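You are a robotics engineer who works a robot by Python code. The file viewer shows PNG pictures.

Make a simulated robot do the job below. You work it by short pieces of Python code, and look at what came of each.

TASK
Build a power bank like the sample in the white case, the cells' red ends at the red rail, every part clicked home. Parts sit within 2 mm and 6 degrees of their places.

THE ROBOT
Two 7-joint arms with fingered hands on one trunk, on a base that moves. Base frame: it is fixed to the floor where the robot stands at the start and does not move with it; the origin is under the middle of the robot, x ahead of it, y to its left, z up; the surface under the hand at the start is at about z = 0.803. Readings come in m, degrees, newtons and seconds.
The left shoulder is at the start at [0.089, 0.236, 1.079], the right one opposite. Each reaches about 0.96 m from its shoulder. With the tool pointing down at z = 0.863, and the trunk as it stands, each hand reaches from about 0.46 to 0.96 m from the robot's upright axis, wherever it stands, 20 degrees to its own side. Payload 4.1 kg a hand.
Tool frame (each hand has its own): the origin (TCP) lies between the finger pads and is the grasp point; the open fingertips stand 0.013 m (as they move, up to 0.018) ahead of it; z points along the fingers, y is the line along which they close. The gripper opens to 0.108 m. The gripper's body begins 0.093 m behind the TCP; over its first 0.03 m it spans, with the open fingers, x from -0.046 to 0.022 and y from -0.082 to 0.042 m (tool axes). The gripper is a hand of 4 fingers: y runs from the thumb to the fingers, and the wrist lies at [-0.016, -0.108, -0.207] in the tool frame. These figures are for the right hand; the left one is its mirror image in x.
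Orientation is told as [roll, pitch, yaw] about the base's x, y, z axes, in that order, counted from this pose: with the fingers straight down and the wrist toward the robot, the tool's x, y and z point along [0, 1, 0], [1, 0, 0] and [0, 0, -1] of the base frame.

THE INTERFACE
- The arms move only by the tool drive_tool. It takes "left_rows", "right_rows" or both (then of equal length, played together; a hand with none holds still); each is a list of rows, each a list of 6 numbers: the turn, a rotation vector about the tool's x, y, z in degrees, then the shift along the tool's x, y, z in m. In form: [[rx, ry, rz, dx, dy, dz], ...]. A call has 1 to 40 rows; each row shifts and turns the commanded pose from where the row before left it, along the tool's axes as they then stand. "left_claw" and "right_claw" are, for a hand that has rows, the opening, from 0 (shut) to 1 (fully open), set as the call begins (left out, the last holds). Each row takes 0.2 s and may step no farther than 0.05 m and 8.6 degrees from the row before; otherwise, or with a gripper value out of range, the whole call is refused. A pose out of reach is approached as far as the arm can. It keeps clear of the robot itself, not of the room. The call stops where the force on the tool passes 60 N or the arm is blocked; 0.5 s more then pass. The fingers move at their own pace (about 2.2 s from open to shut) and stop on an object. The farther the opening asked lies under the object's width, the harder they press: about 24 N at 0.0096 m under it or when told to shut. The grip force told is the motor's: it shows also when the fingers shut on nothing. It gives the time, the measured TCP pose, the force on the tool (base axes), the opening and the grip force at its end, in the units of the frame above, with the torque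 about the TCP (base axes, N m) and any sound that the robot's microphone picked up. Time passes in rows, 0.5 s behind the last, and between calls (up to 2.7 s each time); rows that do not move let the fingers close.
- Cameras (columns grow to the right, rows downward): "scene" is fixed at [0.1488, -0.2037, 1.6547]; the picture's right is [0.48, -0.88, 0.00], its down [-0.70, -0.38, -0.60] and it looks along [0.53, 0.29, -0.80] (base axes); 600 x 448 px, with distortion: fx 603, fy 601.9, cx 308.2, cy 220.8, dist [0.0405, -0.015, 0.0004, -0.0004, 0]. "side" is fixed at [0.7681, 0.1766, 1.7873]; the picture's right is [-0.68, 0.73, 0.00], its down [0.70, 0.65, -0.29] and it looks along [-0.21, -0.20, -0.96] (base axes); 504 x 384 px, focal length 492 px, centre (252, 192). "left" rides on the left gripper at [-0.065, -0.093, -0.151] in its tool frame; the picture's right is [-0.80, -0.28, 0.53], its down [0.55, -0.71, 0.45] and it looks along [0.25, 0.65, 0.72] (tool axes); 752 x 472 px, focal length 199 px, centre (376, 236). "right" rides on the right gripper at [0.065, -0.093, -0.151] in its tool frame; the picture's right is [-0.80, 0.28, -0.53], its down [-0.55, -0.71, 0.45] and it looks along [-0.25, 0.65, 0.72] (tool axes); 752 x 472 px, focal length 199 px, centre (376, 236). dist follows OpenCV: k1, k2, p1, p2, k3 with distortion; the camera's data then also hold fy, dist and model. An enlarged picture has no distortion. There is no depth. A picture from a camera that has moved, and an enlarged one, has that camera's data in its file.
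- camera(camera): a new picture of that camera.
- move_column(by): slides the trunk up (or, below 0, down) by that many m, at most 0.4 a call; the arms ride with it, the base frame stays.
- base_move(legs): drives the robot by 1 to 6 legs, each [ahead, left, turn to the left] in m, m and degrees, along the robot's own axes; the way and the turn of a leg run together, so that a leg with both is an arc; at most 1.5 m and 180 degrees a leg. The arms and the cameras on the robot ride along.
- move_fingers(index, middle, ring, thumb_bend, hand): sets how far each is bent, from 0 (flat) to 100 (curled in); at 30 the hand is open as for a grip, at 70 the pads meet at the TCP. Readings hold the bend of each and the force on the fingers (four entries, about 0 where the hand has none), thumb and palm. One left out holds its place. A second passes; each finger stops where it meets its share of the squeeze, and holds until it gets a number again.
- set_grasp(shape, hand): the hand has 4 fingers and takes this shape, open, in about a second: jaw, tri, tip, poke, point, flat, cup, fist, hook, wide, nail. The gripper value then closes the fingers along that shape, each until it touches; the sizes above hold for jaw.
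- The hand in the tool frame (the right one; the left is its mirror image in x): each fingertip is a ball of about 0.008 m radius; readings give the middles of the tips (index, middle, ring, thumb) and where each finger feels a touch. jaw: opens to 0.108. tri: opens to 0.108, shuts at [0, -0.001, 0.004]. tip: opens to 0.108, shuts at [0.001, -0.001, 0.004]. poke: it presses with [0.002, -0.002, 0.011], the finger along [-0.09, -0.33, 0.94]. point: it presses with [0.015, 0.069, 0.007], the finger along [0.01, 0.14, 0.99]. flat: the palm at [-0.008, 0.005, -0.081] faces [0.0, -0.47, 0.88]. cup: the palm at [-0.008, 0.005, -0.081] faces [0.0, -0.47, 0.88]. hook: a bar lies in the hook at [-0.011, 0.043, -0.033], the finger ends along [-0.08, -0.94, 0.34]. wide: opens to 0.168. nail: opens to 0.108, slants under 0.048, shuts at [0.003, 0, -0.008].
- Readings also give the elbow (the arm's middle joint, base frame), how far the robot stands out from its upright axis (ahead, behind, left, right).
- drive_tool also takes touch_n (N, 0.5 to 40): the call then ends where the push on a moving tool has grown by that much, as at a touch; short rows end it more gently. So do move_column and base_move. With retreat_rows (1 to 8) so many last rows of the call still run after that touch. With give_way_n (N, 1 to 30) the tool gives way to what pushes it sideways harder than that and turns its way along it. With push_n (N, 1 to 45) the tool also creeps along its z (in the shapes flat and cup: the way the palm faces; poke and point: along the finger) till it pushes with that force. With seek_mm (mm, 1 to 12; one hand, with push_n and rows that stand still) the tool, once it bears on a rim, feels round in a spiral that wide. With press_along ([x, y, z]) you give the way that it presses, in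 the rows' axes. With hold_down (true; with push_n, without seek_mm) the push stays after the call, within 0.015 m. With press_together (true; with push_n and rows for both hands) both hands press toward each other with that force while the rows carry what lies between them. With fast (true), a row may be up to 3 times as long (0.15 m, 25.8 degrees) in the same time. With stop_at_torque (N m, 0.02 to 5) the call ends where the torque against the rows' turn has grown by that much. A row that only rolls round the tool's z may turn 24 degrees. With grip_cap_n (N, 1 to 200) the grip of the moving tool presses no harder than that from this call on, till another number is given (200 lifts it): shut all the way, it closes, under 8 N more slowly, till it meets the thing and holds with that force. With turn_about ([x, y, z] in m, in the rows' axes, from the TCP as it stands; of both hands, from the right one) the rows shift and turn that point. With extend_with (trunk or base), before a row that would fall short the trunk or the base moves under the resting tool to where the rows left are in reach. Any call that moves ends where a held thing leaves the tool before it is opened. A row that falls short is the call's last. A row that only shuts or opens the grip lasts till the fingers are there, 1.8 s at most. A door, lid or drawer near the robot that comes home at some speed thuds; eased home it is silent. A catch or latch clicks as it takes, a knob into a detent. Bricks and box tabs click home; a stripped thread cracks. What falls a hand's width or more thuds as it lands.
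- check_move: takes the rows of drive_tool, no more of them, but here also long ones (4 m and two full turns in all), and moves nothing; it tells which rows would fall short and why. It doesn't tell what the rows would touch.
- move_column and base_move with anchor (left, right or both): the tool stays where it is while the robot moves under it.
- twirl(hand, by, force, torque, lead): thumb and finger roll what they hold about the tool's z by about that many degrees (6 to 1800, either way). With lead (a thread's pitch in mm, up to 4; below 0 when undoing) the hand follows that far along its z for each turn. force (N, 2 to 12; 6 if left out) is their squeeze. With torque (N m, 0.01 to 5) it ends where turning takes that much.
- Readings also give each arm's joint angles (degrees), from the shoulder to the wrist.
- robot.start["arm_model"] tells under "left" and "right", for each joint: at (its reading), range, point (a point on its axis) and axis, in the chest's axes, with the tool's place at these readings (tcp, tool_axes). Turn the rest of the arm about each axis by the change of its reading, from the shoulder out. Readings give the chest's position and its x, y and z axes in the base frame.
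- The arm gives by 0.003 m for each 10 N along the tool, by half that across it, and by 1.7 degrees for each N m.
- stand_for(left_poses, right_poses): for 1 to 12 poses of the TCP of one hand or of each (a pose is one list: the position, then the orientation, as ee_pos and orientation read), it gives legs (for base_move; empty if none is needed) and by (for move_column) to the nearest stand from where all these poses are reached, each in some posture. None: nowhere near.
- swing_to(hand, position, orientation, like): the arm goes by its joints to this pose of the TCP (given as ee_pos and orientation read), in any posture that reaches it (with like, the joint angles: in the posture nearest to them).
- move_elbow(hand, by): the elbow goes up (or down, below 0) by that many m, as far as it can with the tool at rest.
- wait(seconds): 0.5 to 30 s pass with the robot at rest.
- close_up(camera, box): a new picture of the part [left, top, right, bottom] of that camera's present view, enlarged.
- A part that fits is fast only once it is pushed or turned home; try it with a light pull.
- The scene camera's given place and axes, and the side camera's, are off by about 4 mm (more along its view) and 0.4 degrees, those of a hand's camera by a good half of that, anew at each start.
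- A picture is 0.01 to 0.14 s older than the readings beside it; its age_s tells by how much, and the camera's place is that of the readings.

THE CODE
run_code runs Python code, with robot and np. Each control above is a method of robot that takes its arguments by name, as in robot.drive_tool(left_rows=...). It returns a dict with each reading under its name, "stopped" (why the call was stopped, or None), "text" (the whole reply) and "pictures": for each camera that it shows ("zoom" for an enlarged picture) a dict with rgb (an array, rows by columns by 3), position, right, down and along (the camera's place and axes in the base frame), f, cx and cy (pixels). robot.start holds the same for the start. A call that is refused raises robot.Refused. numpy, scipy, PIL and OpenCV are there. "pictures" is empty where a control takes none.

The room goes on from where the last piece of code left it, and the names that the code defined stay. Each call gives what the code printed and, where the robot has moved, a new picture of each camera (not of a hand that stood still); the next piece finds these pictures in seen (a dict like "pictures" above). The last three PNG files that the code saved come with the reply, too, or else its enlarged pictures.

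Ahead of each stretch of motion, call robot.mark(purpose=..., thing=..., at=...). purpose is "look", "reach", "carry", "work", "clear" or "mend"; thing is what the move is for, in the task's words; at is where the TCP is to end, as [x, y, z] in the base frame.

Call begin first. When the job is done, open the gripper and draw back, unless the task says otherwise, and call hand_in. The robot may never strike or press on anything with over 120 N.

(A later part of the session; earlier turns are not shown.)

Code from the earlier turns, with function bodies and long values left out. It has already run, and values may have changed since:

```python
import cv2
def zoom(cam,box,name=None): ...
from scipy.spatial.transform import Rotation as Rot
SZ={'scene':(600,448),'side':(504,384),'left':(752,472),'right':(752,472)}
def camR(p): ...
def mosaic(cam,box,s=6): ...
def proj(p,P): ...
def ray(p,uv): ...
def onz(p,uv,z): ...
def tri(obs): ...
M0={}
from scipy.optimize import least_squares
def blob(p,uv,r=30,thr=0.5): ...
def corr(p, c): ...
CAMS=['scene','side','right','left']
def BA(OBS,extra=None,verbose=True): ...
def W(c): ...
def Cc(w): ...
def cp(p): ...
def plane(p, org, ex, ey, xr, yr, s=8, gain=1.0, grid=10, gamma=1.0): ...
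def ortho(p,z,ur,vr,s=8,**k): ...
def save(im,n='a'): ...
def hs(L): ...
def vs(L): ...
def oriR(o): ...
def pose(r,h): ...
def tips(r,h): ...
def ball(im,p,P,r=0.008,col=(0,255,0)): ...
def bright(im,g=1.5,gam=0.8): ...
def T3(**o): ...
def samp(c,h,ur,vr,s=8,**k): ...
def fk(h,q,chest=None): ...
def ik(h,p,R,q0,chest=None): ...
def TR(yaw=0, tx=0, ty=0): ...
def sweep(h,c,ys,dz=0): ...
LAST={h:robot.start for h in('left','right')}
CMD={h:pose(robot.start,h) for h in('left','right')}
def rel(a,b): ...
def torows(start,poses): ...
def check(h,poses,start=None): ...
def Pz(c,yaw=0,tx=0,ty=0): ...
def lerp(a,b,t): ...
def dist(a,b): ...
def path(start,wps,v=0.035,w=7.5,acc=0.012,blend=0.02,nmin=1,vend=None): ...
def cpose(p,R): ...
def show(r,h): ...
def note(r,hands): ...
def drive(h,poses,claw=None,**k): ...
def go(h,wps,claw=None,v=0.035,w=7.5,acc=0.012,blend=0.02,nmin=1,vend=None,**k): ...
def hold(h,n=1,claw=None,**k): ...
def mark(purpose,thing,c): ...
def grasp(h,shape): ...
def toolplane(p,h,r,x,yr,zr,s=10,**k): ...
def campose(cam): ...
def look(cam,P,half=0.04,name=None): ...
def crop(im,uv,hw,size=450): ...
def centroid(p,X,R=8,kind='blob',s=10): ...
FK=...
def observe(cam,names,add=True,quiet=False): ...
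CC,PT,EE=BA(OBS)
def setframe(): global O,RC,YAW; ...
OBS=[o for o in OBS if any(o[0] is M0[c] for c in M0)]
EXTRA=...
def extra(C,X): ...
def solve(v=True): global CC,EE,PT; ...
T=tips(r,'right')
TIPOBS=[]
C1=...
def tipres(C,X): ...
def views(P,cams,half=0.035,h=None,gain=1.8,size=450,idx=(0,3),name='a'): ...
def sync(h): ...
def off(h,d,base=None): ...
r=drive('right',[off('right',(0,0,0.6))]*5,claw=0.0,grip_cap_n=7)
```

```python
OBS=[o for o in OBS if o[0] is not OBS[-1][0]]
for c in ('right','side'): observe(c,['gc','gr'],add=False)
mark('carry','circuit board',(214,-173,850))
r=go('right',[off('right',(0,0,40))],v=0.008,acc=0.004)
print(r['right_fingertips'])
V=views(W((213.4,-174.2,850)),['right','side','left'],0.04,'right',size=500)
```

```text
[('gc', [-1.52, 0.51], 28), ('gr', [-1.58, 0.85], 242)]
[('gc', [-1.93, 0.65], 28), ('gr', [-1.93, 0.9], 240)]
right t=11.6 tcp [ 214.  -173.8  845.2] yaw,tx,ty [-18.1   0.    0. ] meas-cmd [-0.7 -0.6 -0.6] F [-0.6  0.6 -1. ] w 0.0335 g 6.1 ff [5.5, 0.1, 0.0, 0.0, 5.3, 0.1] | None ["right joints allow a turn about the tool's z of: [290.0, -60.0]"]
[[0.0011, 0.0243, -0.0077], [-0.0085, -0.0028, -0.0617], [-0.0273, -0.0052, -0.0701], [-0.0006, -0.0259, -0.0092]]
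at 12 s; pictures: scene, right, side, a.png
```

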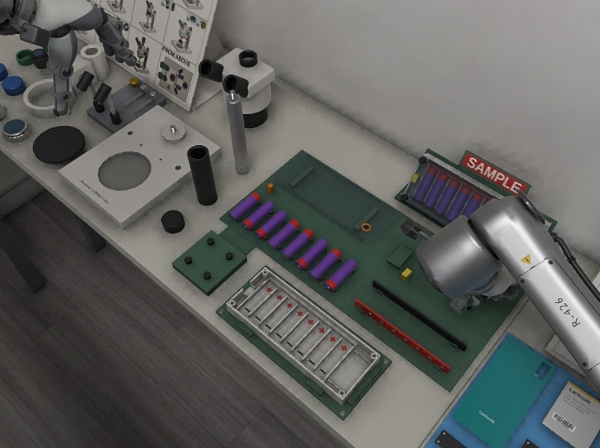

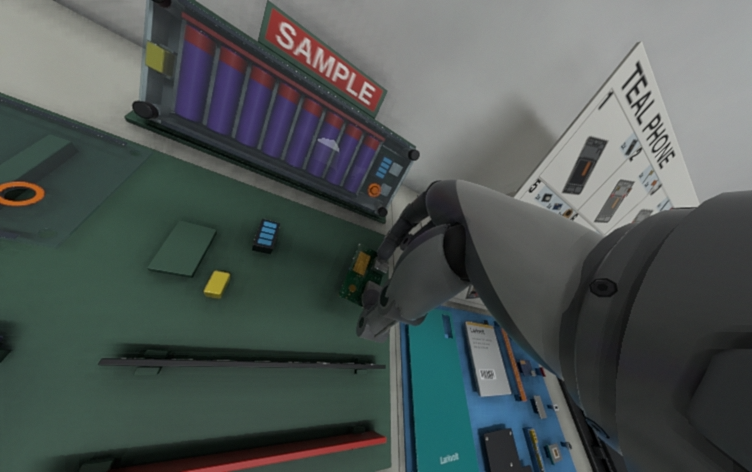

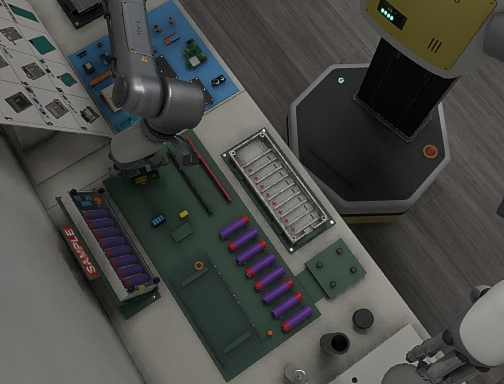

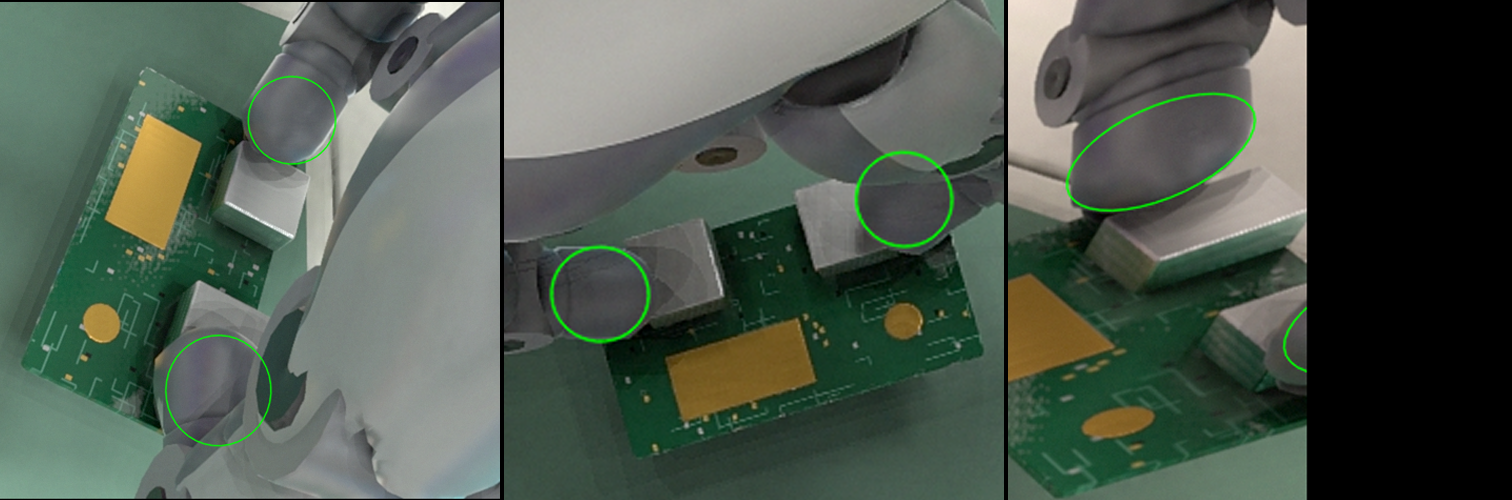

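```python
def poly(pts,closed=True,step=1.0):
    pts=[np.array(p,float) for p in pts]; P=[];Tn=[]
    for a,b in zip(pts,pts[1:]+(pts[:1] if closed else [])):
        L=np.linalg.norm(b-a); n=max(1,int(L/step))
        for t in (np.arange(n)+0.5)/n:
            if n>4 and (t*L<0.8 or (1-t)*L<0.8): continue
            P.append(a+(b-a)*t);Tn.append((b-a)/L)
    return np.array(P),np.array(Tn)
def circ(c,r,e1=(1,0,0),e2=(0,1,0),a0=0,a1=360,n=24):
    t=np.radians(np.linspace(a0,a1,n,endpoint=False))[:,None]; e1=np.array(e1,float);e2=np.array(e2,float)
    return np.array(c)+r*(np.cos(t)*e1+np.sin(t)*e2),-np.sin(t)*e1+np.cos(t)*e2
def cat(*L): return np.vstack([l[0] for l in L]),np.vstack([l[1] for l in L])
def rect(c,hx,hy,step=1.0): 
    x,y,z=c; return poly([(x-hx,y-hy,z),(x+hx,y-hy,z),(x+hx,y+hy,z),(x-hx,y+hy,z)],True,step)
def Rxyz(e): return Rot.from_euler('xyz',e,degrees=True).as_matrix()
def fit(pics,model,x0,sig=(5,5,5,10,10,10),search=(3,1.5,0.8,0.5),name='a',size=420,half=None,gain=1.8,feat=None,quiet=False):
    # x = u,v,z (case mm), turns about u,v,z (deg); model: (points,tangents) or f(pic,x)
    x=np.array(x0,float); x0=x.copy(); Q=[cp(p) for p in pics]
    IM=[cv2.GaussianBlur(np.sqrt(p['rgb'].astype(np.float32))*16 if feat is None else feat(p['rgb'].astype(np.float32)),(0,0),1.0) for p in pics]
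    def wp(P,x): return W(P@Rxyz(x[3:]).T+x[:3])
    for sr in search:
        D=[]
        for q,im in zip(Q,IM):
            P,Tn=model(q,x) if callable(model) else model
            a=proj(q,wp(P,x)); t=proj(q,wp(P+0.1*Tn,x))-a; t/=np.linalg.norm(t,axis=1,keepdims=True)+1e-9; nn=np.c_[-t[:,1],t[:,0]]
            k=q['f']/1000/np.linalg.norm(W(x[:3])-q['position']); Rr=max(3,sr*k); ss=np.arange(-Rr-1,Rr+1.01,0.5)
            pr=0
            for o in(-1.5,0,1.5):
                g=(a[:,None]+o*t[:,None]+ss[None,:,None]*nn[:,None]).astype(np.float32)
                v=cv2.remap(im,g[...,0],g[...,1],cv2.INTER_LINEAR,borderMode=cv2.BORDER_REPLICATE); pr=pr+(v if v.ndim==3 else v[...,None])/3
            gr=np.linalg.norm(pr[:,2:]-pr[:,:-2],axis=2); s2=ss[1:-1]
            j=np.argmax(gr*np.exp(-0.35*(s2/Rr)**2),1); jj=np.clip(j,1,len(s2)-2); ar=np.arange(len(j))
            y0,y1,y2=gr[ar,jj-1],gr[ar,jj],gr[ar,jj+1]; sub=np.clip(0.5*(y0-y2)/np.minimum(y0-2*y1+y2,-1e-6),-1,1)*0.5
            ok=(j==jj)&(y1>2.5)&(a[:,0]>3)&(a[:,1]>3)&(a[:,0]<im.shape[1]-3)&(a[:,1]<im.shape[0]-3)
            D.append((q,P[ok],(a+(s2[jj]+sub)[:,None]*nn)[ok],nn[ok],k))
        def res(x): return np.concatenate([((proj(q,wp(P,x))-e)*nn).sum(1)/k/max(0.15,sr/4) for q,P,e,nn,k in D]+[(x-x0)/np.array(sig)])
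        s=least_squares(res,x,loss='cauchy'); x=s.x
    L=[];info=[]
    for p,(q,P,e,nn,k) in zip(pics,D):
        rr=((proj(q,wp(P,x))-e)*nn).sum(1)/k; info.append('%s %d/%.2f'%(q['cam'],(abs(rr)<0.3).sum(),np.median(abs(rr)) if len(rr) else 9))
        if name:
            P,_=model(q,x) if callable(model) else model
            a=proj(q,wp(P,x)); c=(a.max(0)+a.min(0))/2; hw=(a.max(0)-a.min(0)).max()*0.62 if half is None else half*k
            im=crop(bright(p['rgb'],gain),c,hw,size)
            for u in (a-c)*size/(2*hw)+size/2: cv2.circle(im,(int(u[0]*16),int(u[1]*16)),14,(0,255,255),-1,cv2.LINE_AA,4)
            L.append(im)
    if name: save(hs(L),name)
    if not quiet: print('fit',np.round(x,2),info)
    fit.L=L
    return x
BOARD=cat(rect((8.66,7.65,0.1),10.85,5.4),circ((-18.25,7.63,0.1),3.0),poly([(28.6,2,0),(28.6,16.6,0),(-28.6,16.6,0),(-28.6,2,0)],False,1.5))
xb0=fit([M0['side'],M0['scene'],M0['right']],BOARD,(215.6,-167.5,804.8,0,0,-18),search=(1,0.6,0.5),name=None)
xb=fit([V['right'],V['side'],V['left']],BOARD,(214,-166.7,842,0,0,-17.5),search=(4,3,2,1,0.6,0.5))
```

```text
fit [ 215.37 -167.32  805.3    -1.62   -1.05  -18.25] ['side 90/0.18', 'scene 95/0.16', 'right 86/0.25']
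fit [ 2.1512e+02 -1.6667e+02  8.4092e+02 -4.8700e+00 -6.5000e-01 -1.6270e+01] ['right 43/0.29', 'side 90/0.21', 'left 49/0.33']
at 12 s; pictures: a.png
```

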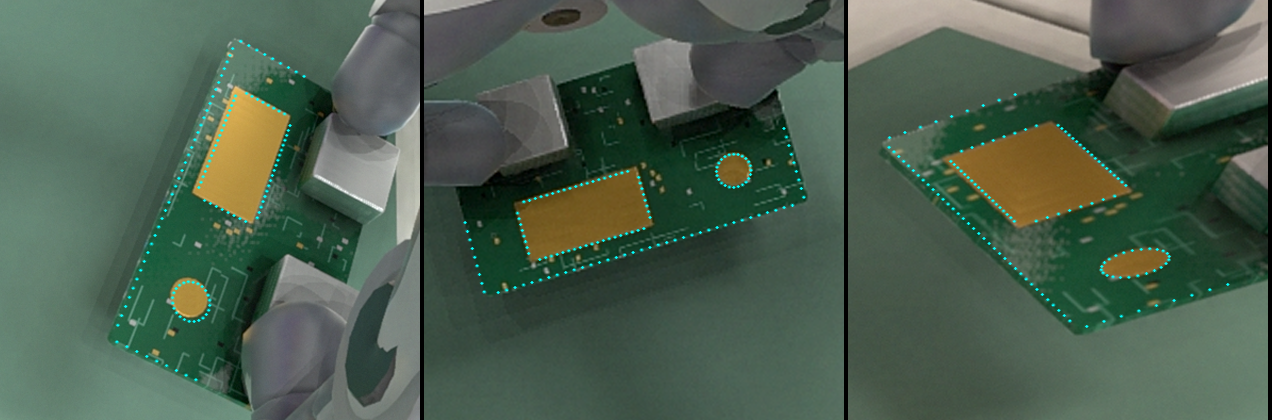

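```python
np.set_printoptions(suppress=True,linewidth=160)
def Tm(P):
    T=np.eye(4);T[:3,:3]=P[1];T[:3,3]=P[0];return T
def Pm(T): return (T[:3,3].copy(),T[:3,:3].copy())
def X2T(x): return Tm((W(x[:3]),RC@Rxyz(x[3:])))
def T2X(T): return np.r_[Cc(T[:3,3]),Rot.from_matrix(RC.T@T[:3,:3]).as_euler('xyz',degrees=True)]
def moved(h,xnow,xgoal,base=None): # pose of the tool that takes the held part from xnow to xgoal
    return Pm(X2T(np.array(xgoal,float))@np.linalg.inv(X2T(np.array(xnow,float)))@Tm(base or CMD[h]))
sync('right')
xb[5]=-16.8
goal=moved('right',xb,(0,-94.4,817.4+16,-17,0,0)); print(cpose(*goal))
mid=lerp(CMD['right'],goal,0.5); mid=(mid[0]*[1,1,0]+[0,0,0.875],mid[1])
print(check('right',[mid,off('right',(0,0,15),goal),goal,off('right',(0,0,-16),goal)]))
mark('carry','circuit board',Cc(goal[0])-[0,0,16])
r=go('right',[mid,off('right',(0,0,22),goal),goal],v=0.025,acc=0.007,blend=[0.1,0.02],vend=0.004)
V=views(W((0,-92,830)),['right','side','scene'],0.05,'right',size=500)
```

```text
(array([   1.1, -100.5,  839.1]), array([ -1.5, -12.1,   0.7]))
every row is in reach
right fingertips at the last pose, as now bent (base frame): [[0.51, -0.097, 0.831], [0.485, -0.089, 0.886], [0.479, -0.104, 0.897], [0.461, -0.087, 0.832]]
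right t=15.1 tcp [   0.  -100.9  838.6] yaw,tx,ty [ -1.5 -12.1   0.5] meas-cmd [-1.  -0.4 -0.5] F [-0.8  0.6 -0.5] w 0.0335 g 7.8 ff [5.9, 0.0, 0.1, 0.0, 6.0, 0.0] | None ["right joints allow a turn about the tool's z of: [270.0, -70.0]"]
at 15 s; pictures: scene, right, side, a.png
```

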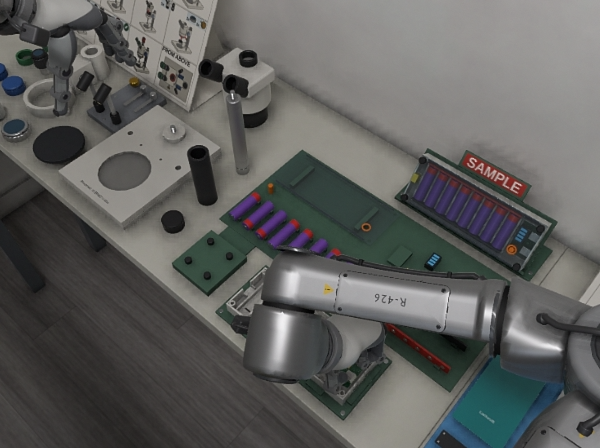

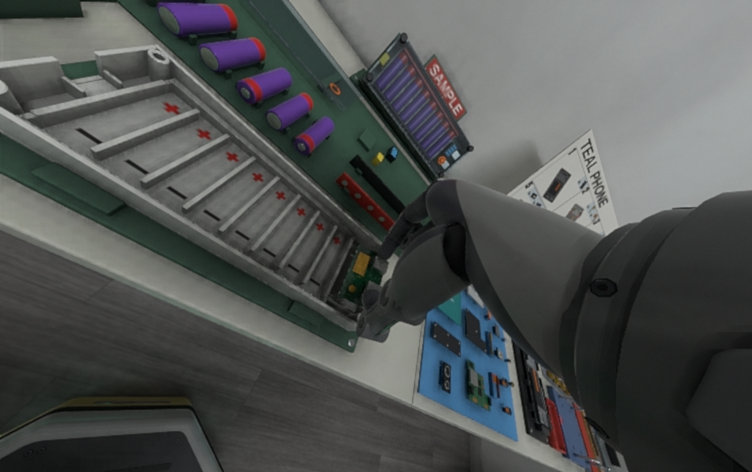

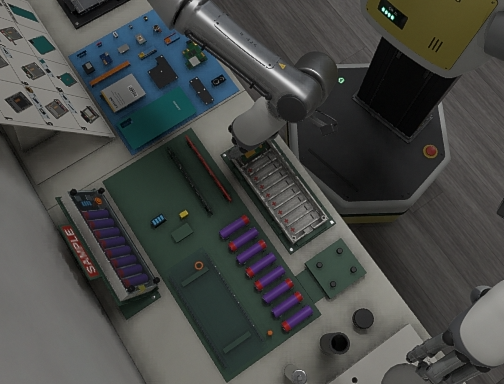

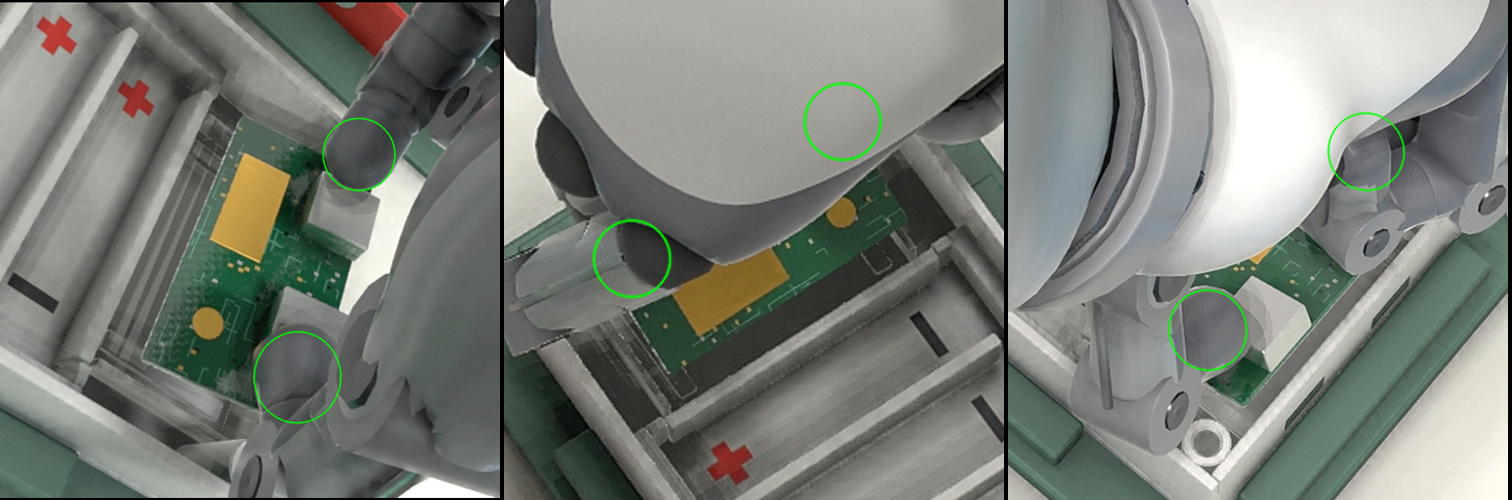

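```python
REG={}
def key(p): return (p['cam'],)+tuple(np.round(np.r_[p['position'],p['along']],4))
def cp(p):
    if p.get('done'): return p
    c=CC[p['cam']].copy()
    if key(p) in REG: c=c+REG[key(p)]
    else:
        for q,e in EE:
            if q is p: c=c+e
    q=corr(p,c); q['done']=True; return q
TRUE={}; LOG=[]
def register(cam,names,quiet=False):
    ob=[];b=campose(cam); Wd,Hd=SZ[cam]; pics=[]
    for n in names:
        uv=proj(b,PT[n])
        if not(6<uv[0]<Wd-6 and 6<uv[1]<Hd-6) or (PT[n]-b['position'])@b['along']<0: continue
        R,kind,a0,a1=FK.get(n) or FK[n[0]]
        p=None
        for q in pics:
            u=proj(q,PT[n]); m=(R+3)*q['f']/1000/((PT[n]-q['position'])@q['along'])
            if m<u[0]<q['rgb'].shape[1]-m and m<u[1]<q['rgb'].shape[0]-m: p=q
        if p is None: p=look(cam,PT[n],max(0.025,R*0.002)); pics.append(p)
        X=PT[n]
        for it in range(2):
            c,a=centroid(p,X,R,kind)
            if c is None and it==0:
                for d in ((1.5,0),(-1.5,0),(0,2),(0,-2)):
                    c,a=centroid(p,W(Cc(X)+[d[0],d[1],0]),R,kind)
                    if c is not None and a0<a<a1: break
            if c is None: break
            X=W(c)
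        if c is None or not a0<a<a1: continue
        ob.append((p,n,proj(cp(p),X)))
    if not ob: print('no marks'); return
    def res(e): return np.concatenate([(proj(corr(p,CC[cam]+e),PT[n])-uv)/p['f']*np.linalg.norm(PT[n]-p['position'])/0.00012 for p,n,uv in ob]+[e/np.array([.003]*3+[.001]*3)])
    s=least_squares(res,np.zeros(6),x_scale=1e-3,loss='soft_l1'); e=s.x; p=ob[0][0]; REG[key(p)]=e
    q=corr(p,CC[cam]+e); q0=corr(p,CC[cam]); P,R=pose(LAST[cam],cam)
    D=Tm((q['position'],camR(q).T))@np.linalg.inv(Tm((q0['position'],camR(q0).T)))
    TRUE[cam]=Pm(D@Tm((P,R))); LOG.append((cam,P,R,TRUE[cam]))
    if not quiet: print('reg',cam,[o[1] for o in ob],'rms %.2f'%(np.sqrt((s.fun[:-6]**2).mean())*0.12),'true',*cpose(*TRUE[cam]),'true-read',np.round((TRUE[cam][0]-P)@RC*1000,2))
    return TRUE[cam]
MK=['p%d'%i for i in range(8)]+['n%d'%i for i in range(8)]+['dNL','dNR','dFL','dFR']
register('right',MK)
BOARD=cat(rect((8.8,7.6,0.15),11,5.5),circ((-18.1,7.6,0.15),3.0),poly([(28.5,2,0),(28.5,16.5,0),(-28.5,16.5,0),(-28.5,2,0)],False,1.5))
xb0=fit([M0['side'],M0['scene'],M0['right']],BOARD,(215.6,-167.5,804.8,0,0,-18),sig=(3,3,3,.1,.1,3),search=(1,0.6,0.5),name=None)
BOARD2=cat(BOARD,poly([(-28.5,-8,0),(-28.5,-16.5,0),(-10,-16.5,0)],False),rect((-13.9,-10,6.5),6.5,6.5,1.5))
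xb=fit([V['right'],V['side'],V['scene']],lambda q,x:BOARD2 if q['cam']=='scene' else BOARD,(-1,-94.8,833,-17,0,0),search=(2.5,2,1,0.6,0.5),size=500)
```

```text
reg right ['p0', 'p1', 'p2', 'p3', 'p4', 'p5', 'p6', 'p7', 'n0', 'n1', 'n2', 'n3', 'n4', 'n5', 'n6', 'n7', 'dNR'] rms 0.13 true [  -0.8 -101.1  838.4] [ -1.4 -12.1   0.3] true-read [-0.88 -0.19 -0.26]
fit [ 215.33 -167.31  804.9    -0.01   -1.32  -18.28] ['side 95/0.14', 'scene 117/0.14', 'right 107/0.15']
fit [ -0.88 -96.06 832.2  -21.89   0.42   0.06] ['right 94/0.12', 'side 96/0.13', 'scene 46/0.14']
at 15 s; pictures: a.png
```

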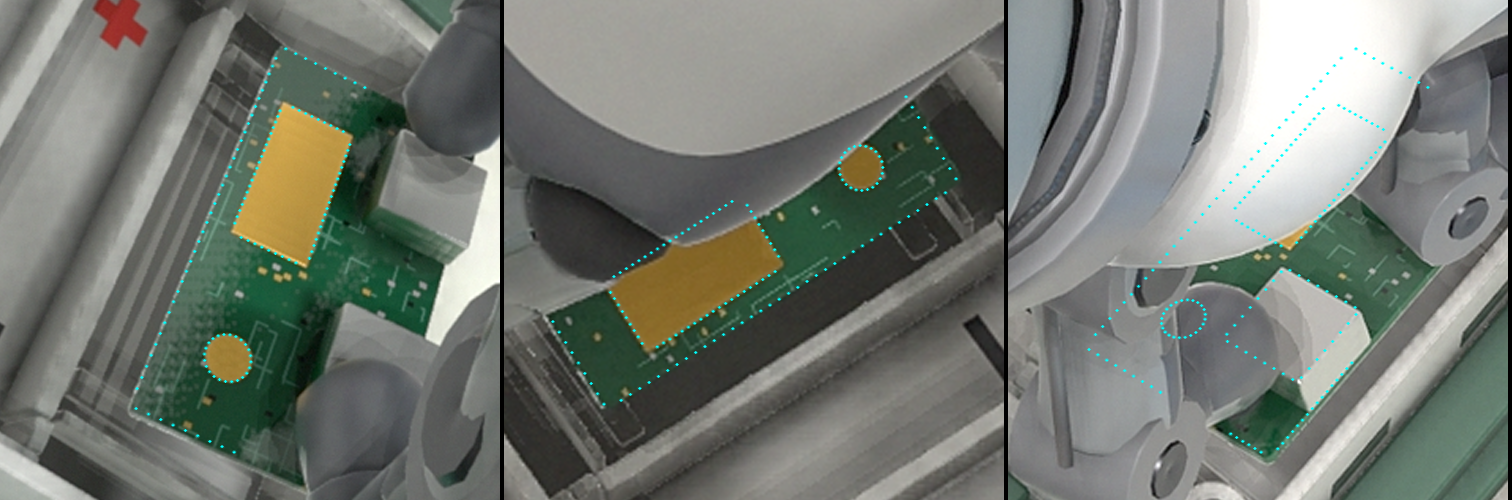

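```python
r=go('right',[off('right',(0.9,2.6,-7))],v=0.004,acc=0.004)
V=views(W((0,-92,825)),['right','side','scene'],0.045,name=None)
register('right',MK[2:8]+MK[10:])
xb=fit([V['right'],V['side'],V['scene']],lambda q,x:BOARD2 if q['cam']=='scene' else BOARD,xb+[0.9,2.4,-7.2,-1,0,0],search=(1.5,1,0.6,0.5),size=400)
print('inner edge',np.round(Rxyz(xb[3:])@[0,16.5,-1.6]+xb[:3],2))
```

```text
right t=16.2 tcp [  1.2 -98.2 831.1] yaw,tx,ty [ -1.5 -12.1   0.5] meas-cmd [-0.8 -0.3 -1. ] F [ 0.3  0.4 -0.6] w 0.0333 g 7.3 ff [5.7, 0.1, 0.0, 0.0, 5.8, 0.1] | None ["right joints allow a turn about the tool's z of: [270.0, -70.0]"]
reg right ['p2', 'p3', 'p4', 'p5', 'p6', 'p7', 'n2', 'n3', 'n4', 'n5', 'n6', 'n7', 'dNR'] rms 0.07 true [  0.6 -98.9 831.5] [ -1.5 -12.    0.4] true-read [-0.6  -0.76  0.31]
fit [ -0.37 -93.01 824.97 -21.59   0.76   0.01] ['right 93/0.18', 'side 62/0.14', 'scene 36/0.37']
inner edge [ -0.47 -78.26 817.41]
at 16 s; pictures: scene, right, side, a.png
```

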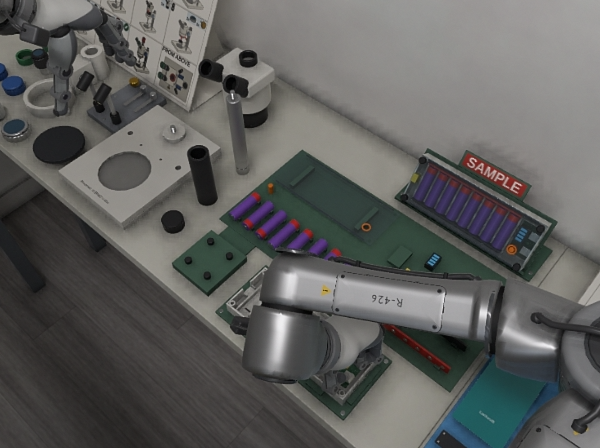

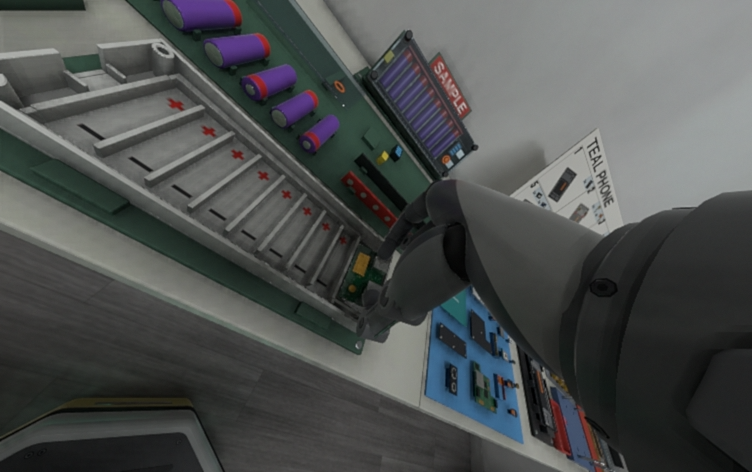

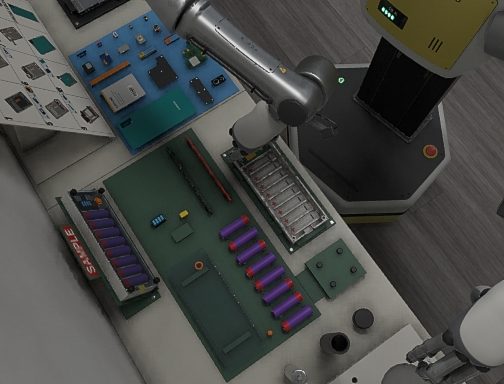

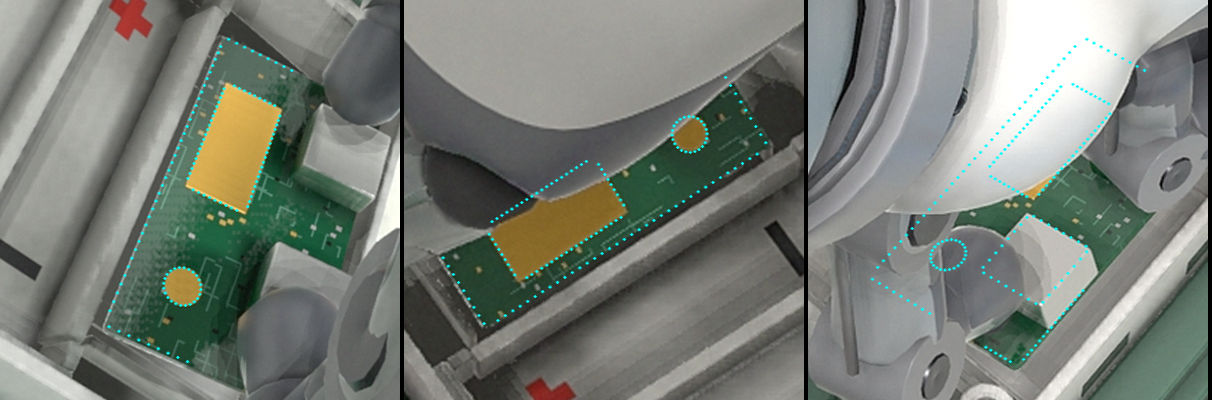

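```python
r=go('right',[off('right',(0.35,-0.4,-2)),off('right',(0.35,-0.4,-6.2))],v=0.002,acc=0.004,blend=0.001,touch_n=2)
V=views(W((0,-92,820)),['right','side'],0.045,name=None)
register('right',MK[4:8]+MK[12:])
xb=fit([V['right'],V['side']],BOARD,xb+[0.35,-0.5,-6.2,-1,0,0],search=(1.5,1,0.6,0.5),size=400)
print('inner edge',np.round(Rxyz(xb[3:])@[0,16.5,-1.6]+xb[:3],2))
```

```text
right t=17.5 tcp [  1.  -97.8 827. ] yaw,tx,ty [ -1.5 -12.1   0.5] meas-cmd [-1.3  0.5  1.1] F [ 0.3 -0.2 -0.4] w 0.0334 g 7.0 ff [5.7, 0.1, 0.1, 0.0, 5.7, 0.1] | None ["right joints allow a turn about the tool's z of: [270.0, -70.0]"]
reg right ['p4', 'p5', 'p6', 'p7', 'n4', 'n5', 'n6', 'n7', 'dNR'] rms 0.10 true [ -0.6 -98.3 827.9] [ -1.4 -12.    0.4] true-read [-1.58 -0.5   0.89]
fit [  0.63 -92.76 819.96 -26.07   1.03   0.05] ['right 86/0.08', 'side 90/0.11']
inner edge [  0.46 -78.64 811.28]
at 17 s; pictures: scene, right, side, a.png
```

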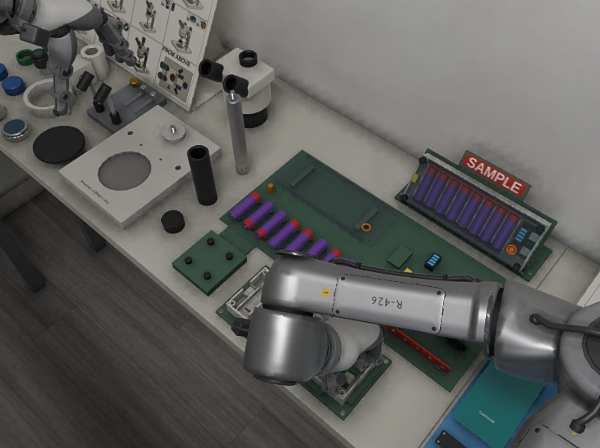

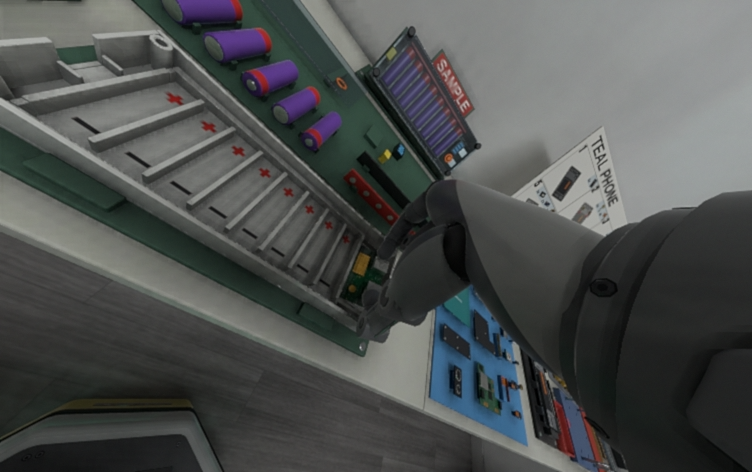

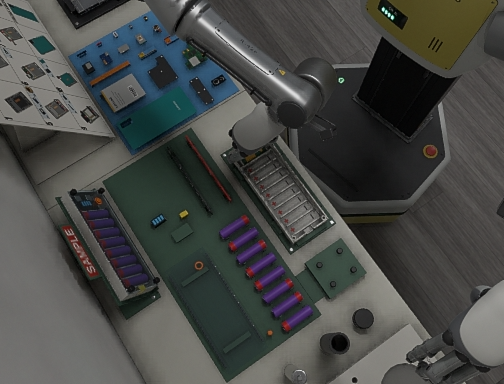

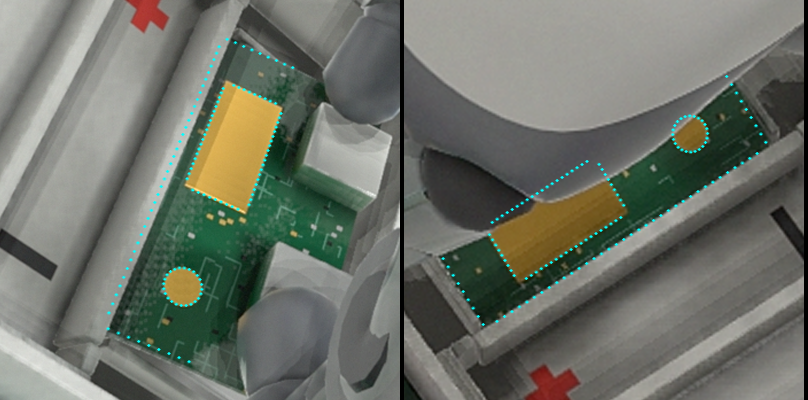

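```python
mark('clear','circuit board',(1,-98,828))
r=hold('right',2,claw=0.42)
V=views(W((0,-95,815)),['right','side','scene'],0.045,name=None)
register('right',MK[2:8]+MK[10:])
xb=fit([V['right'],V['side']],cat(rect((8.8,7.6,0.15),11,5.5),circ((-18.1,7.6,0.15),3.0)),(0,-95.5,812.3,0,0,0),search=(3,2,1,0.6,0.5),size=500,half=42)
```

```text
right t=18.9 tcp [  1.1 -97.8 827.2] yaw,tx,ty [ -1.5 -12.1   0.5] meas-cmd [-1.2  0.5  1.3] F [-0.2 -0.2 -0.5] w 0.045 g 0.0 ff [0.1, 0.1, 0.0, 0.0, 0.0, 0.0] | None ["right joints allow a turn about the tool's z of: [270.0, -70.0]"]
reg right ['p2', 'p3', 'p4', 'p5', 'p6', 'p7', 'n2', 'n3', 'n4', 'n5', 'n6', 'n7'] rms 0.09 true [ -0.6 -98.2 828.5] [ -1.5 -12.    0.4] true-read [-1.71 -0.42  1.21]
fit [  0.44 -93.72 813.97  -1.95  -0.52   0.63] ['right 81/0.03', 'side 54/0.12']
at 19 s; pictures: scene, right, side, a.png
```

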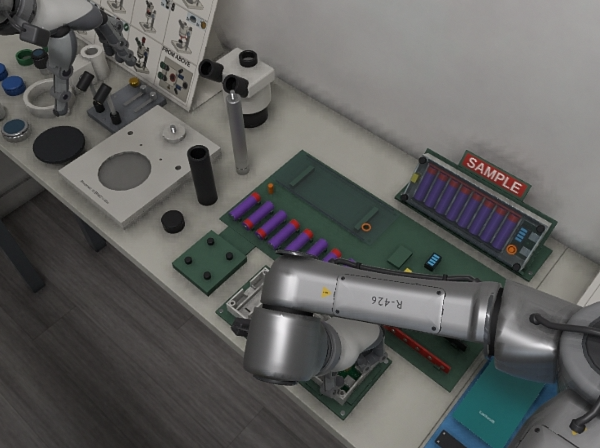

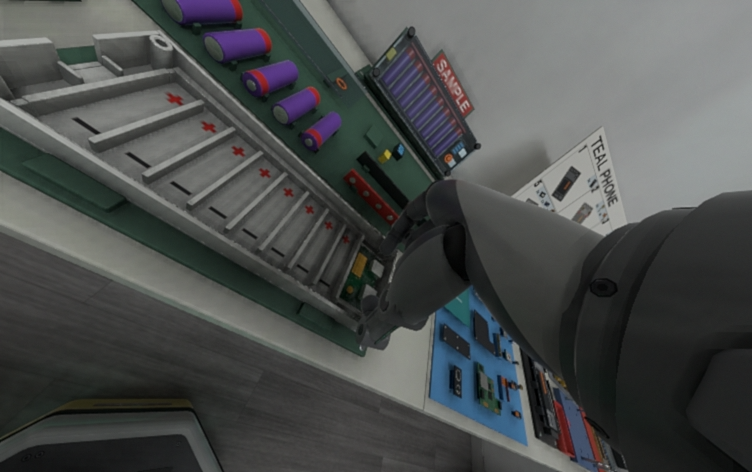

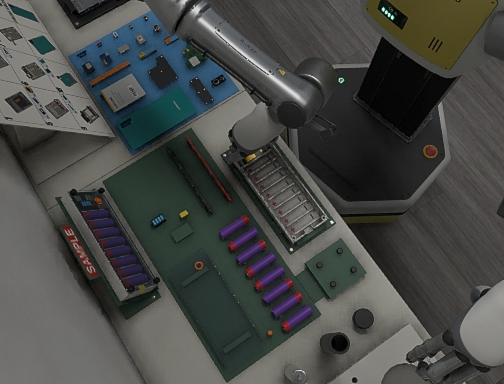

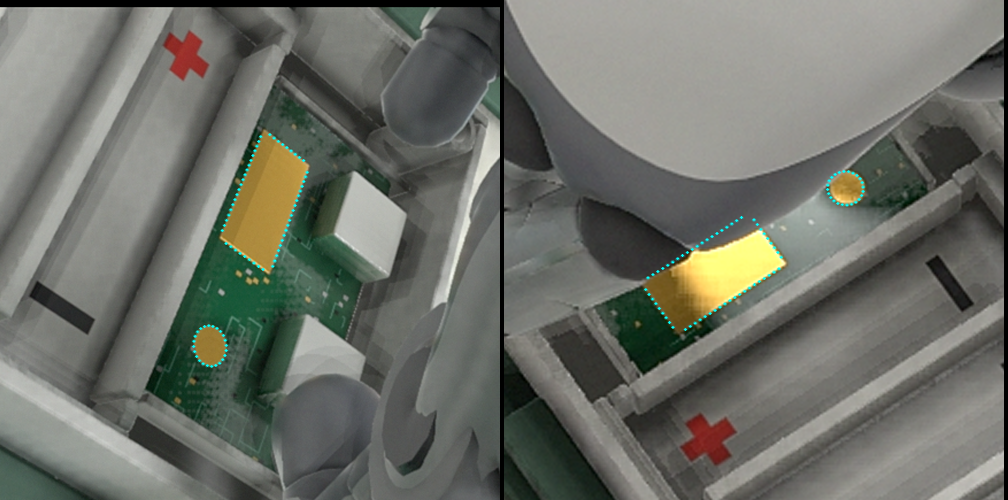

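```python
V['scene']=look('scene',W((-10,-103,815)),0.02)
PADS=cat(rect((8.8,7.6,0.15),11,5.5),circ((-18.1,7.6,0.15),3.0))
PORTS=cat(rect((-13.85,-10,6.5),6.5,6.5),rect((13.85,-10,6.5),6.5,6.5))
xb0=fit([M0['side'],M0['scene'],M0['right']],cat(PADS,PORTS),(215.4,-167.4,804.8,0,0,-18.2),sig=(3,3,3,.1,.1,3),search=(1,0.6,0.5),size=400); L0=fit.L
xb=fit([V['right'],V['side'],V['scene']],lambda q,x:{'right':cat(PADS,PORTS),'side':PADS,'scene':PORTS}[q['cam']],xb,search=(2,1,0.6,0.5),size=400,half=30)
save(vs([hs(L0),hs(fit.L)]),'a')
```

```text
fit [ 215.34 -167.36  804.93    0.05   -0.99  -18.16] ['side 147/0.11', 'scene 135/0.09', 'right 131/0.16']
fit [  0.2  -93.55 813.97  -0.93  -0.55  -0.  ] ['right 136/0.10', 'side 51/0.20', 'scene 46/0.13']
at 19 s; pictures: a.png
```

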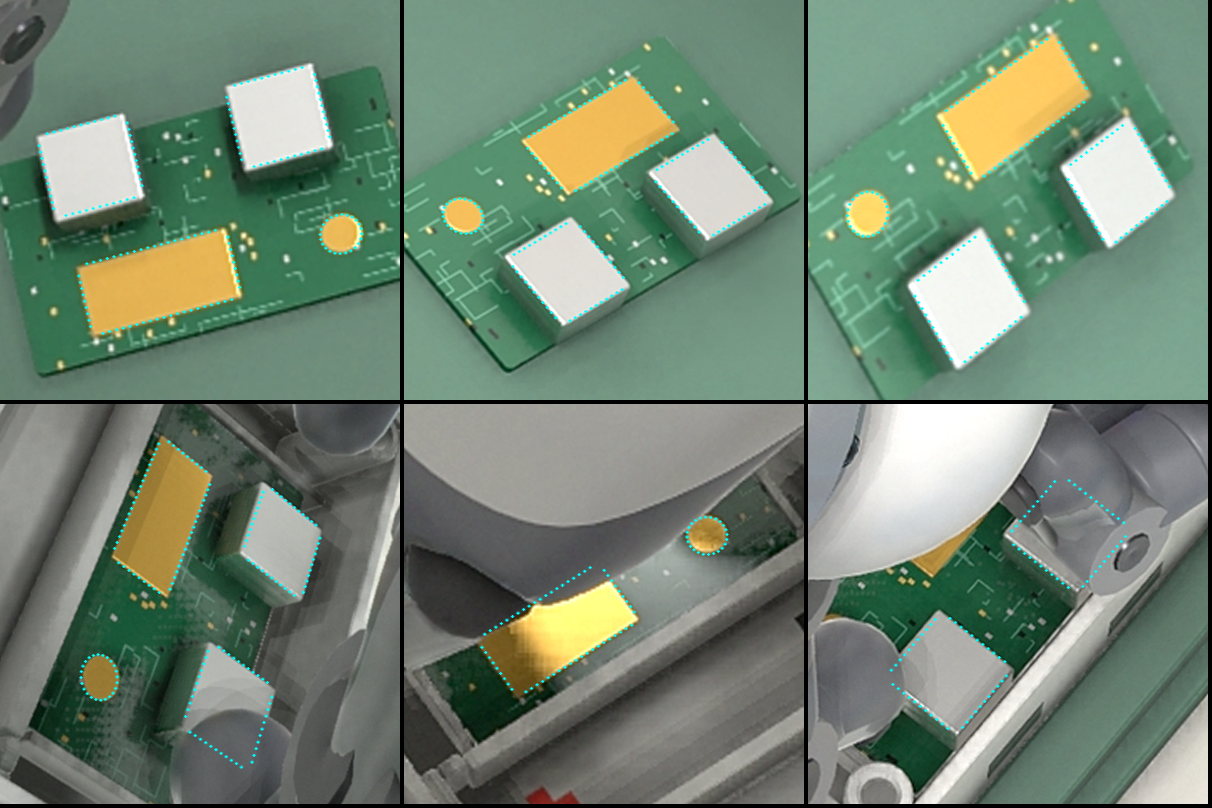

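```python
sync('right')
mark('reach','circuit board',(0,-91,825))
r=go('right',[Pz((0,-91,846))],v=0.012,acc=0.006)
r=grasp('right','poke'); print(r['right_fingertips'])
```

```text
right t=20.3 tcp [  1.5 -91.7 844.4] yaw,tx,ty [0.2 0.2 0. ] meas-cmd [ 1.5 -0.7 -1.6] F [ 0.3 -0.1  0.3] w 0.0454 g 0.1 ff [0.1, 0.1, 0.1, 0.0, 0.0, 0.0] | None ["right joints allow a turn about the tool's z of: [270.0, -70.0]"]
right t=21.9 tcp [  1.4 -91.3 844.8] yaw,tx,ty [0.2 0.1 0. ] meas-cmd [ 1.4 -0.3 -1.2] F [ 0.  -0.6  0.4] w 0.0 g 0.0 ff [0.0, 0.1, 0.0, 0.0, 0.1, 0.1] | None []
[[0.002, 0.0056, 0.0053], [-0.0105, -0.0029, -0.0479], [-0.0272, -0.0085, -0.0535], [0.007, -0.0003, -0.0431]]
at 22 s; pictures: scene, right, side
```

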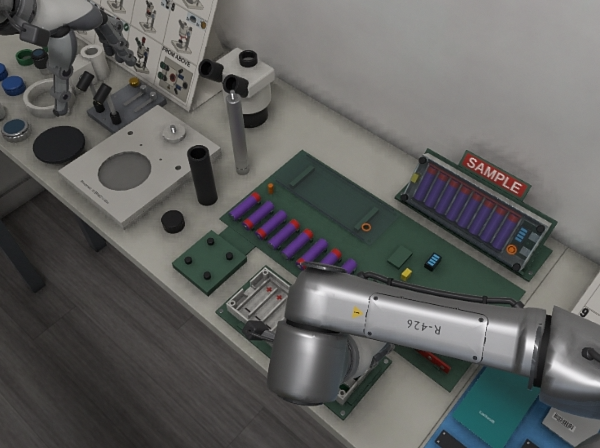

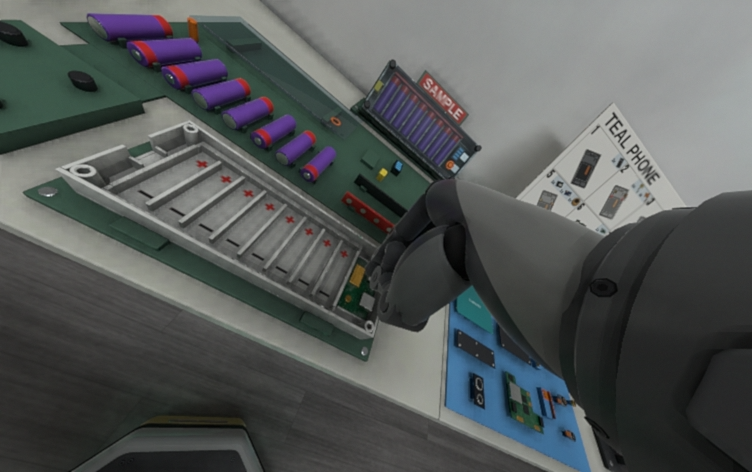

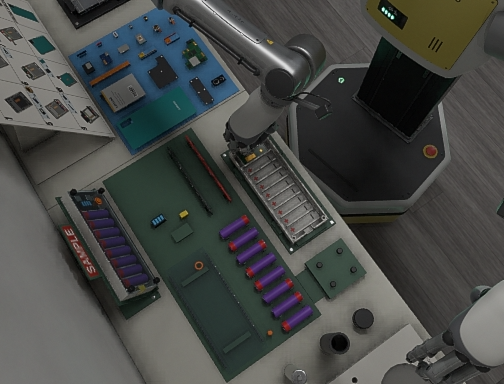

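```python
register('right',MK)
sync('right')
r=go('right',[Pz((-2,-92,832)),Pz((-2,-92,823))],v=0.004,acc=0.004,vend=0.0003,touch_n=1.5)
print(r['right_fingertips'],np.round(Cc(tips(r,'right')[0]),1))
def boardfit(x,size=400):
    V=views(W((0,-95,815)),['right','side','scene'],0.03,name=None)
    register('right',MK[2:8]+MK[10:])
    return fit([V['right'],V['side']],lambda q,x:{'right':cat(PADS,PORTS),'side':PADS,'scene':PORTS}[q['cam']],x,sig=(3,3,0.5,1,1,3),search=(2.5,1,0.6,0.5),size=size,half=36)
xb=boardfit(xb)
```

```text
reg right ['p0', 'p1', 'p2', 'p3', 'p4', 'p5', 'p6', 'p7', 'n0', 'n1', 'n2', 'n3', 'n7', 'dNL', 'dNR'] rms 0.19 true [ -0.3 -91.4 845.5] [ 0.1  0.2 -0.2] true-read [-1.65 -0.09  0.63]
right t=24.7 tcp [ -2.8 -91.9 823.3] yaw,tx,ty [0.2 0.1 0. ] meas-cmd [-0.8  0.1  0.3] F [-0.1  0.6  0.7] w 0.0 g 0.0 ff [0.0, 0.0, 0.0, 0.0, 0.0, 0.1] | stopped in row 11 (right hand): the force on the tool changed by as much as was asked; the commanded pose now lies on the row's line, as far along as the tool got ["right joints allow a turn about the tool's z of: [270.0, -70.0]", 'heard: snap', "stopped in row 11 (right hand): the force on the tool changed by as much as was asked; the commanded pose now lies on the row's line, as far along as the tool got"]
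[[0.0032, -0.0008, 0.0031], [-0.01, -0.0044, -0.0508], [-0.0271, -0.008, -0.0578], [0.0054, -0.0029, -0.0447]] [ -3.6 -88.7 820.2]
reg right ['p2', 'p3', 'p4', 'p5', 'p6', 'p7', 'n2', 'n3', 'n4', 'n5', 'n6', 'n7', 'dNL', 'dNR'] rms 0.04 true [ -3.5 -91.1 823. ] [ 0.1  0.3 -0.1] true-read [-0.67  0.73 -0.39]
fit [  0.32 -95.66 812.34   1.18  -0.62   0.73] ['right 76/0.14', 'side 58/0.13']
at 25 s; pictures: scene, right, side, a.png
```

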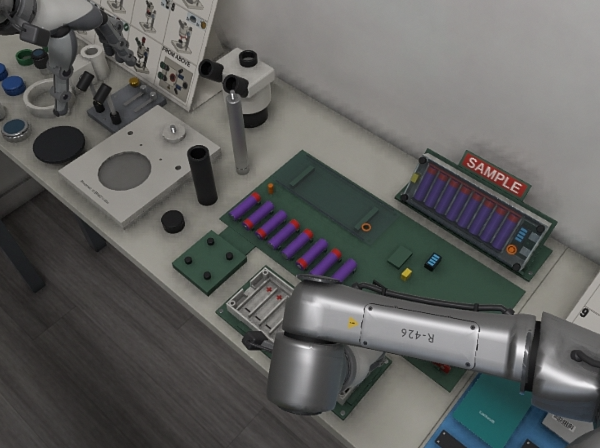

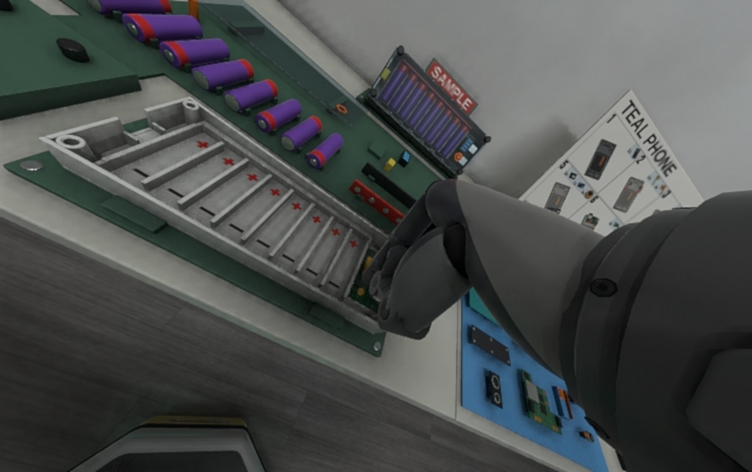

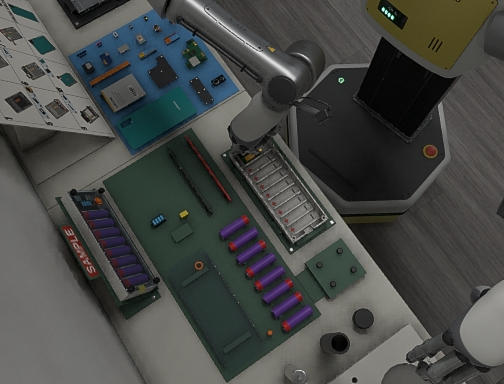

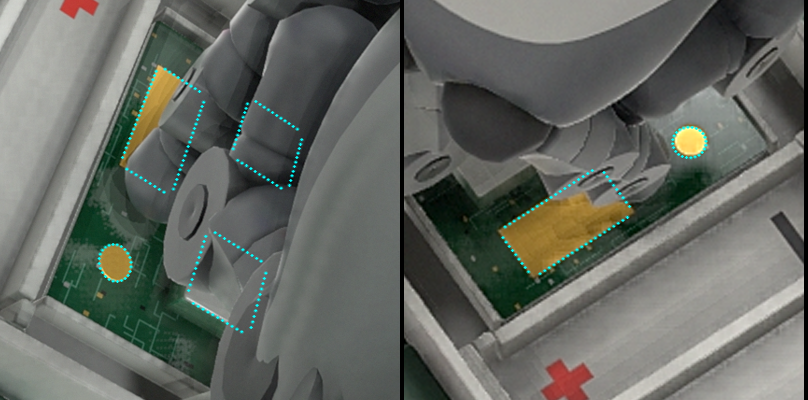

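```python
mark('clear','circuit board',(45,-120,872))
r=go('right',[Pz((-3,-92,856)),Pz((45,-120,872))],v=0.025,acc=0.01,blend=0.02)
mark('reach','red rail',(97,-150,823))
r=grasp('right','tri')
r=go('right',[Pz((97.5,-150,868)),Pz((97.5,-150,840))],claw=0.17,v=0.02,acc=0.006,blend=0.03,nmin=9)
print(r['right_fingertips'])
register('right',MK+['ring'])
V=views(W((97,-150,830)),['right','side','scene'],0.04,'right',size=450,idx=(0,1,3))
```

```text
right t=26.3 tcp [  46.5 -122.2  871.6] yaw,tx,ty [-0.3 -0.1  0. ] meas-cmd [ 1.5 -2.2 -0.4] F [ 0.5 -0.1  0.9] w 0.0 g 0.0 ff [0.0, 0.1, 0.0, 0.0, 0.0, 0.0] | None ["right joints allow a turn about the tool's z of: [280.0, -60.0]"]
right t=27.2 tcp [  46.6 -121.9  871.9] yaw,tx,ty [-0.3 -0.1  0. ] meas-cmd [ 1.6 -1.9 -0.1] F [-0.1  0.7  0.7] w 0.1034 g 0.1 ff [0.0, 0.1, 0.0, 0.0, 0.0, 0.0] | None []
right t=29.5 tcp [  97.7 -149.3  840.9] yaw,tx,ty [-0.3 -0.1 -0.1] meas-cmd [0.2 0.7 0.9] F [-1.1  0.5 -0.4] w 0.0187 g 0.1 ff [0.0, 0.0, 0.0, 0.0, 0.1, 0.1] | None ["right joints allow a turn about the tool's z of: [290.0, -60.0]"]
[[0.0087, 0.0168, 0.0044], [-0.0087, 0.0147, 0.0051], [-0.0268, -0.0077, -0.0596], [-0.0002, -0.0163, 0.0033]]
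reg right ['p2', 'p3', 'p4', 'p5', 'p6', 'p7', 'n5', 'n6', 'n7', 'ring'] rms 0.10 true [  96.5 -149.4  842.6] [-0.4 -0.2 -0.3] true-read [-1.14 -0.13  1.61]
at 30 s; pictures: scene, right, side, a.png
```

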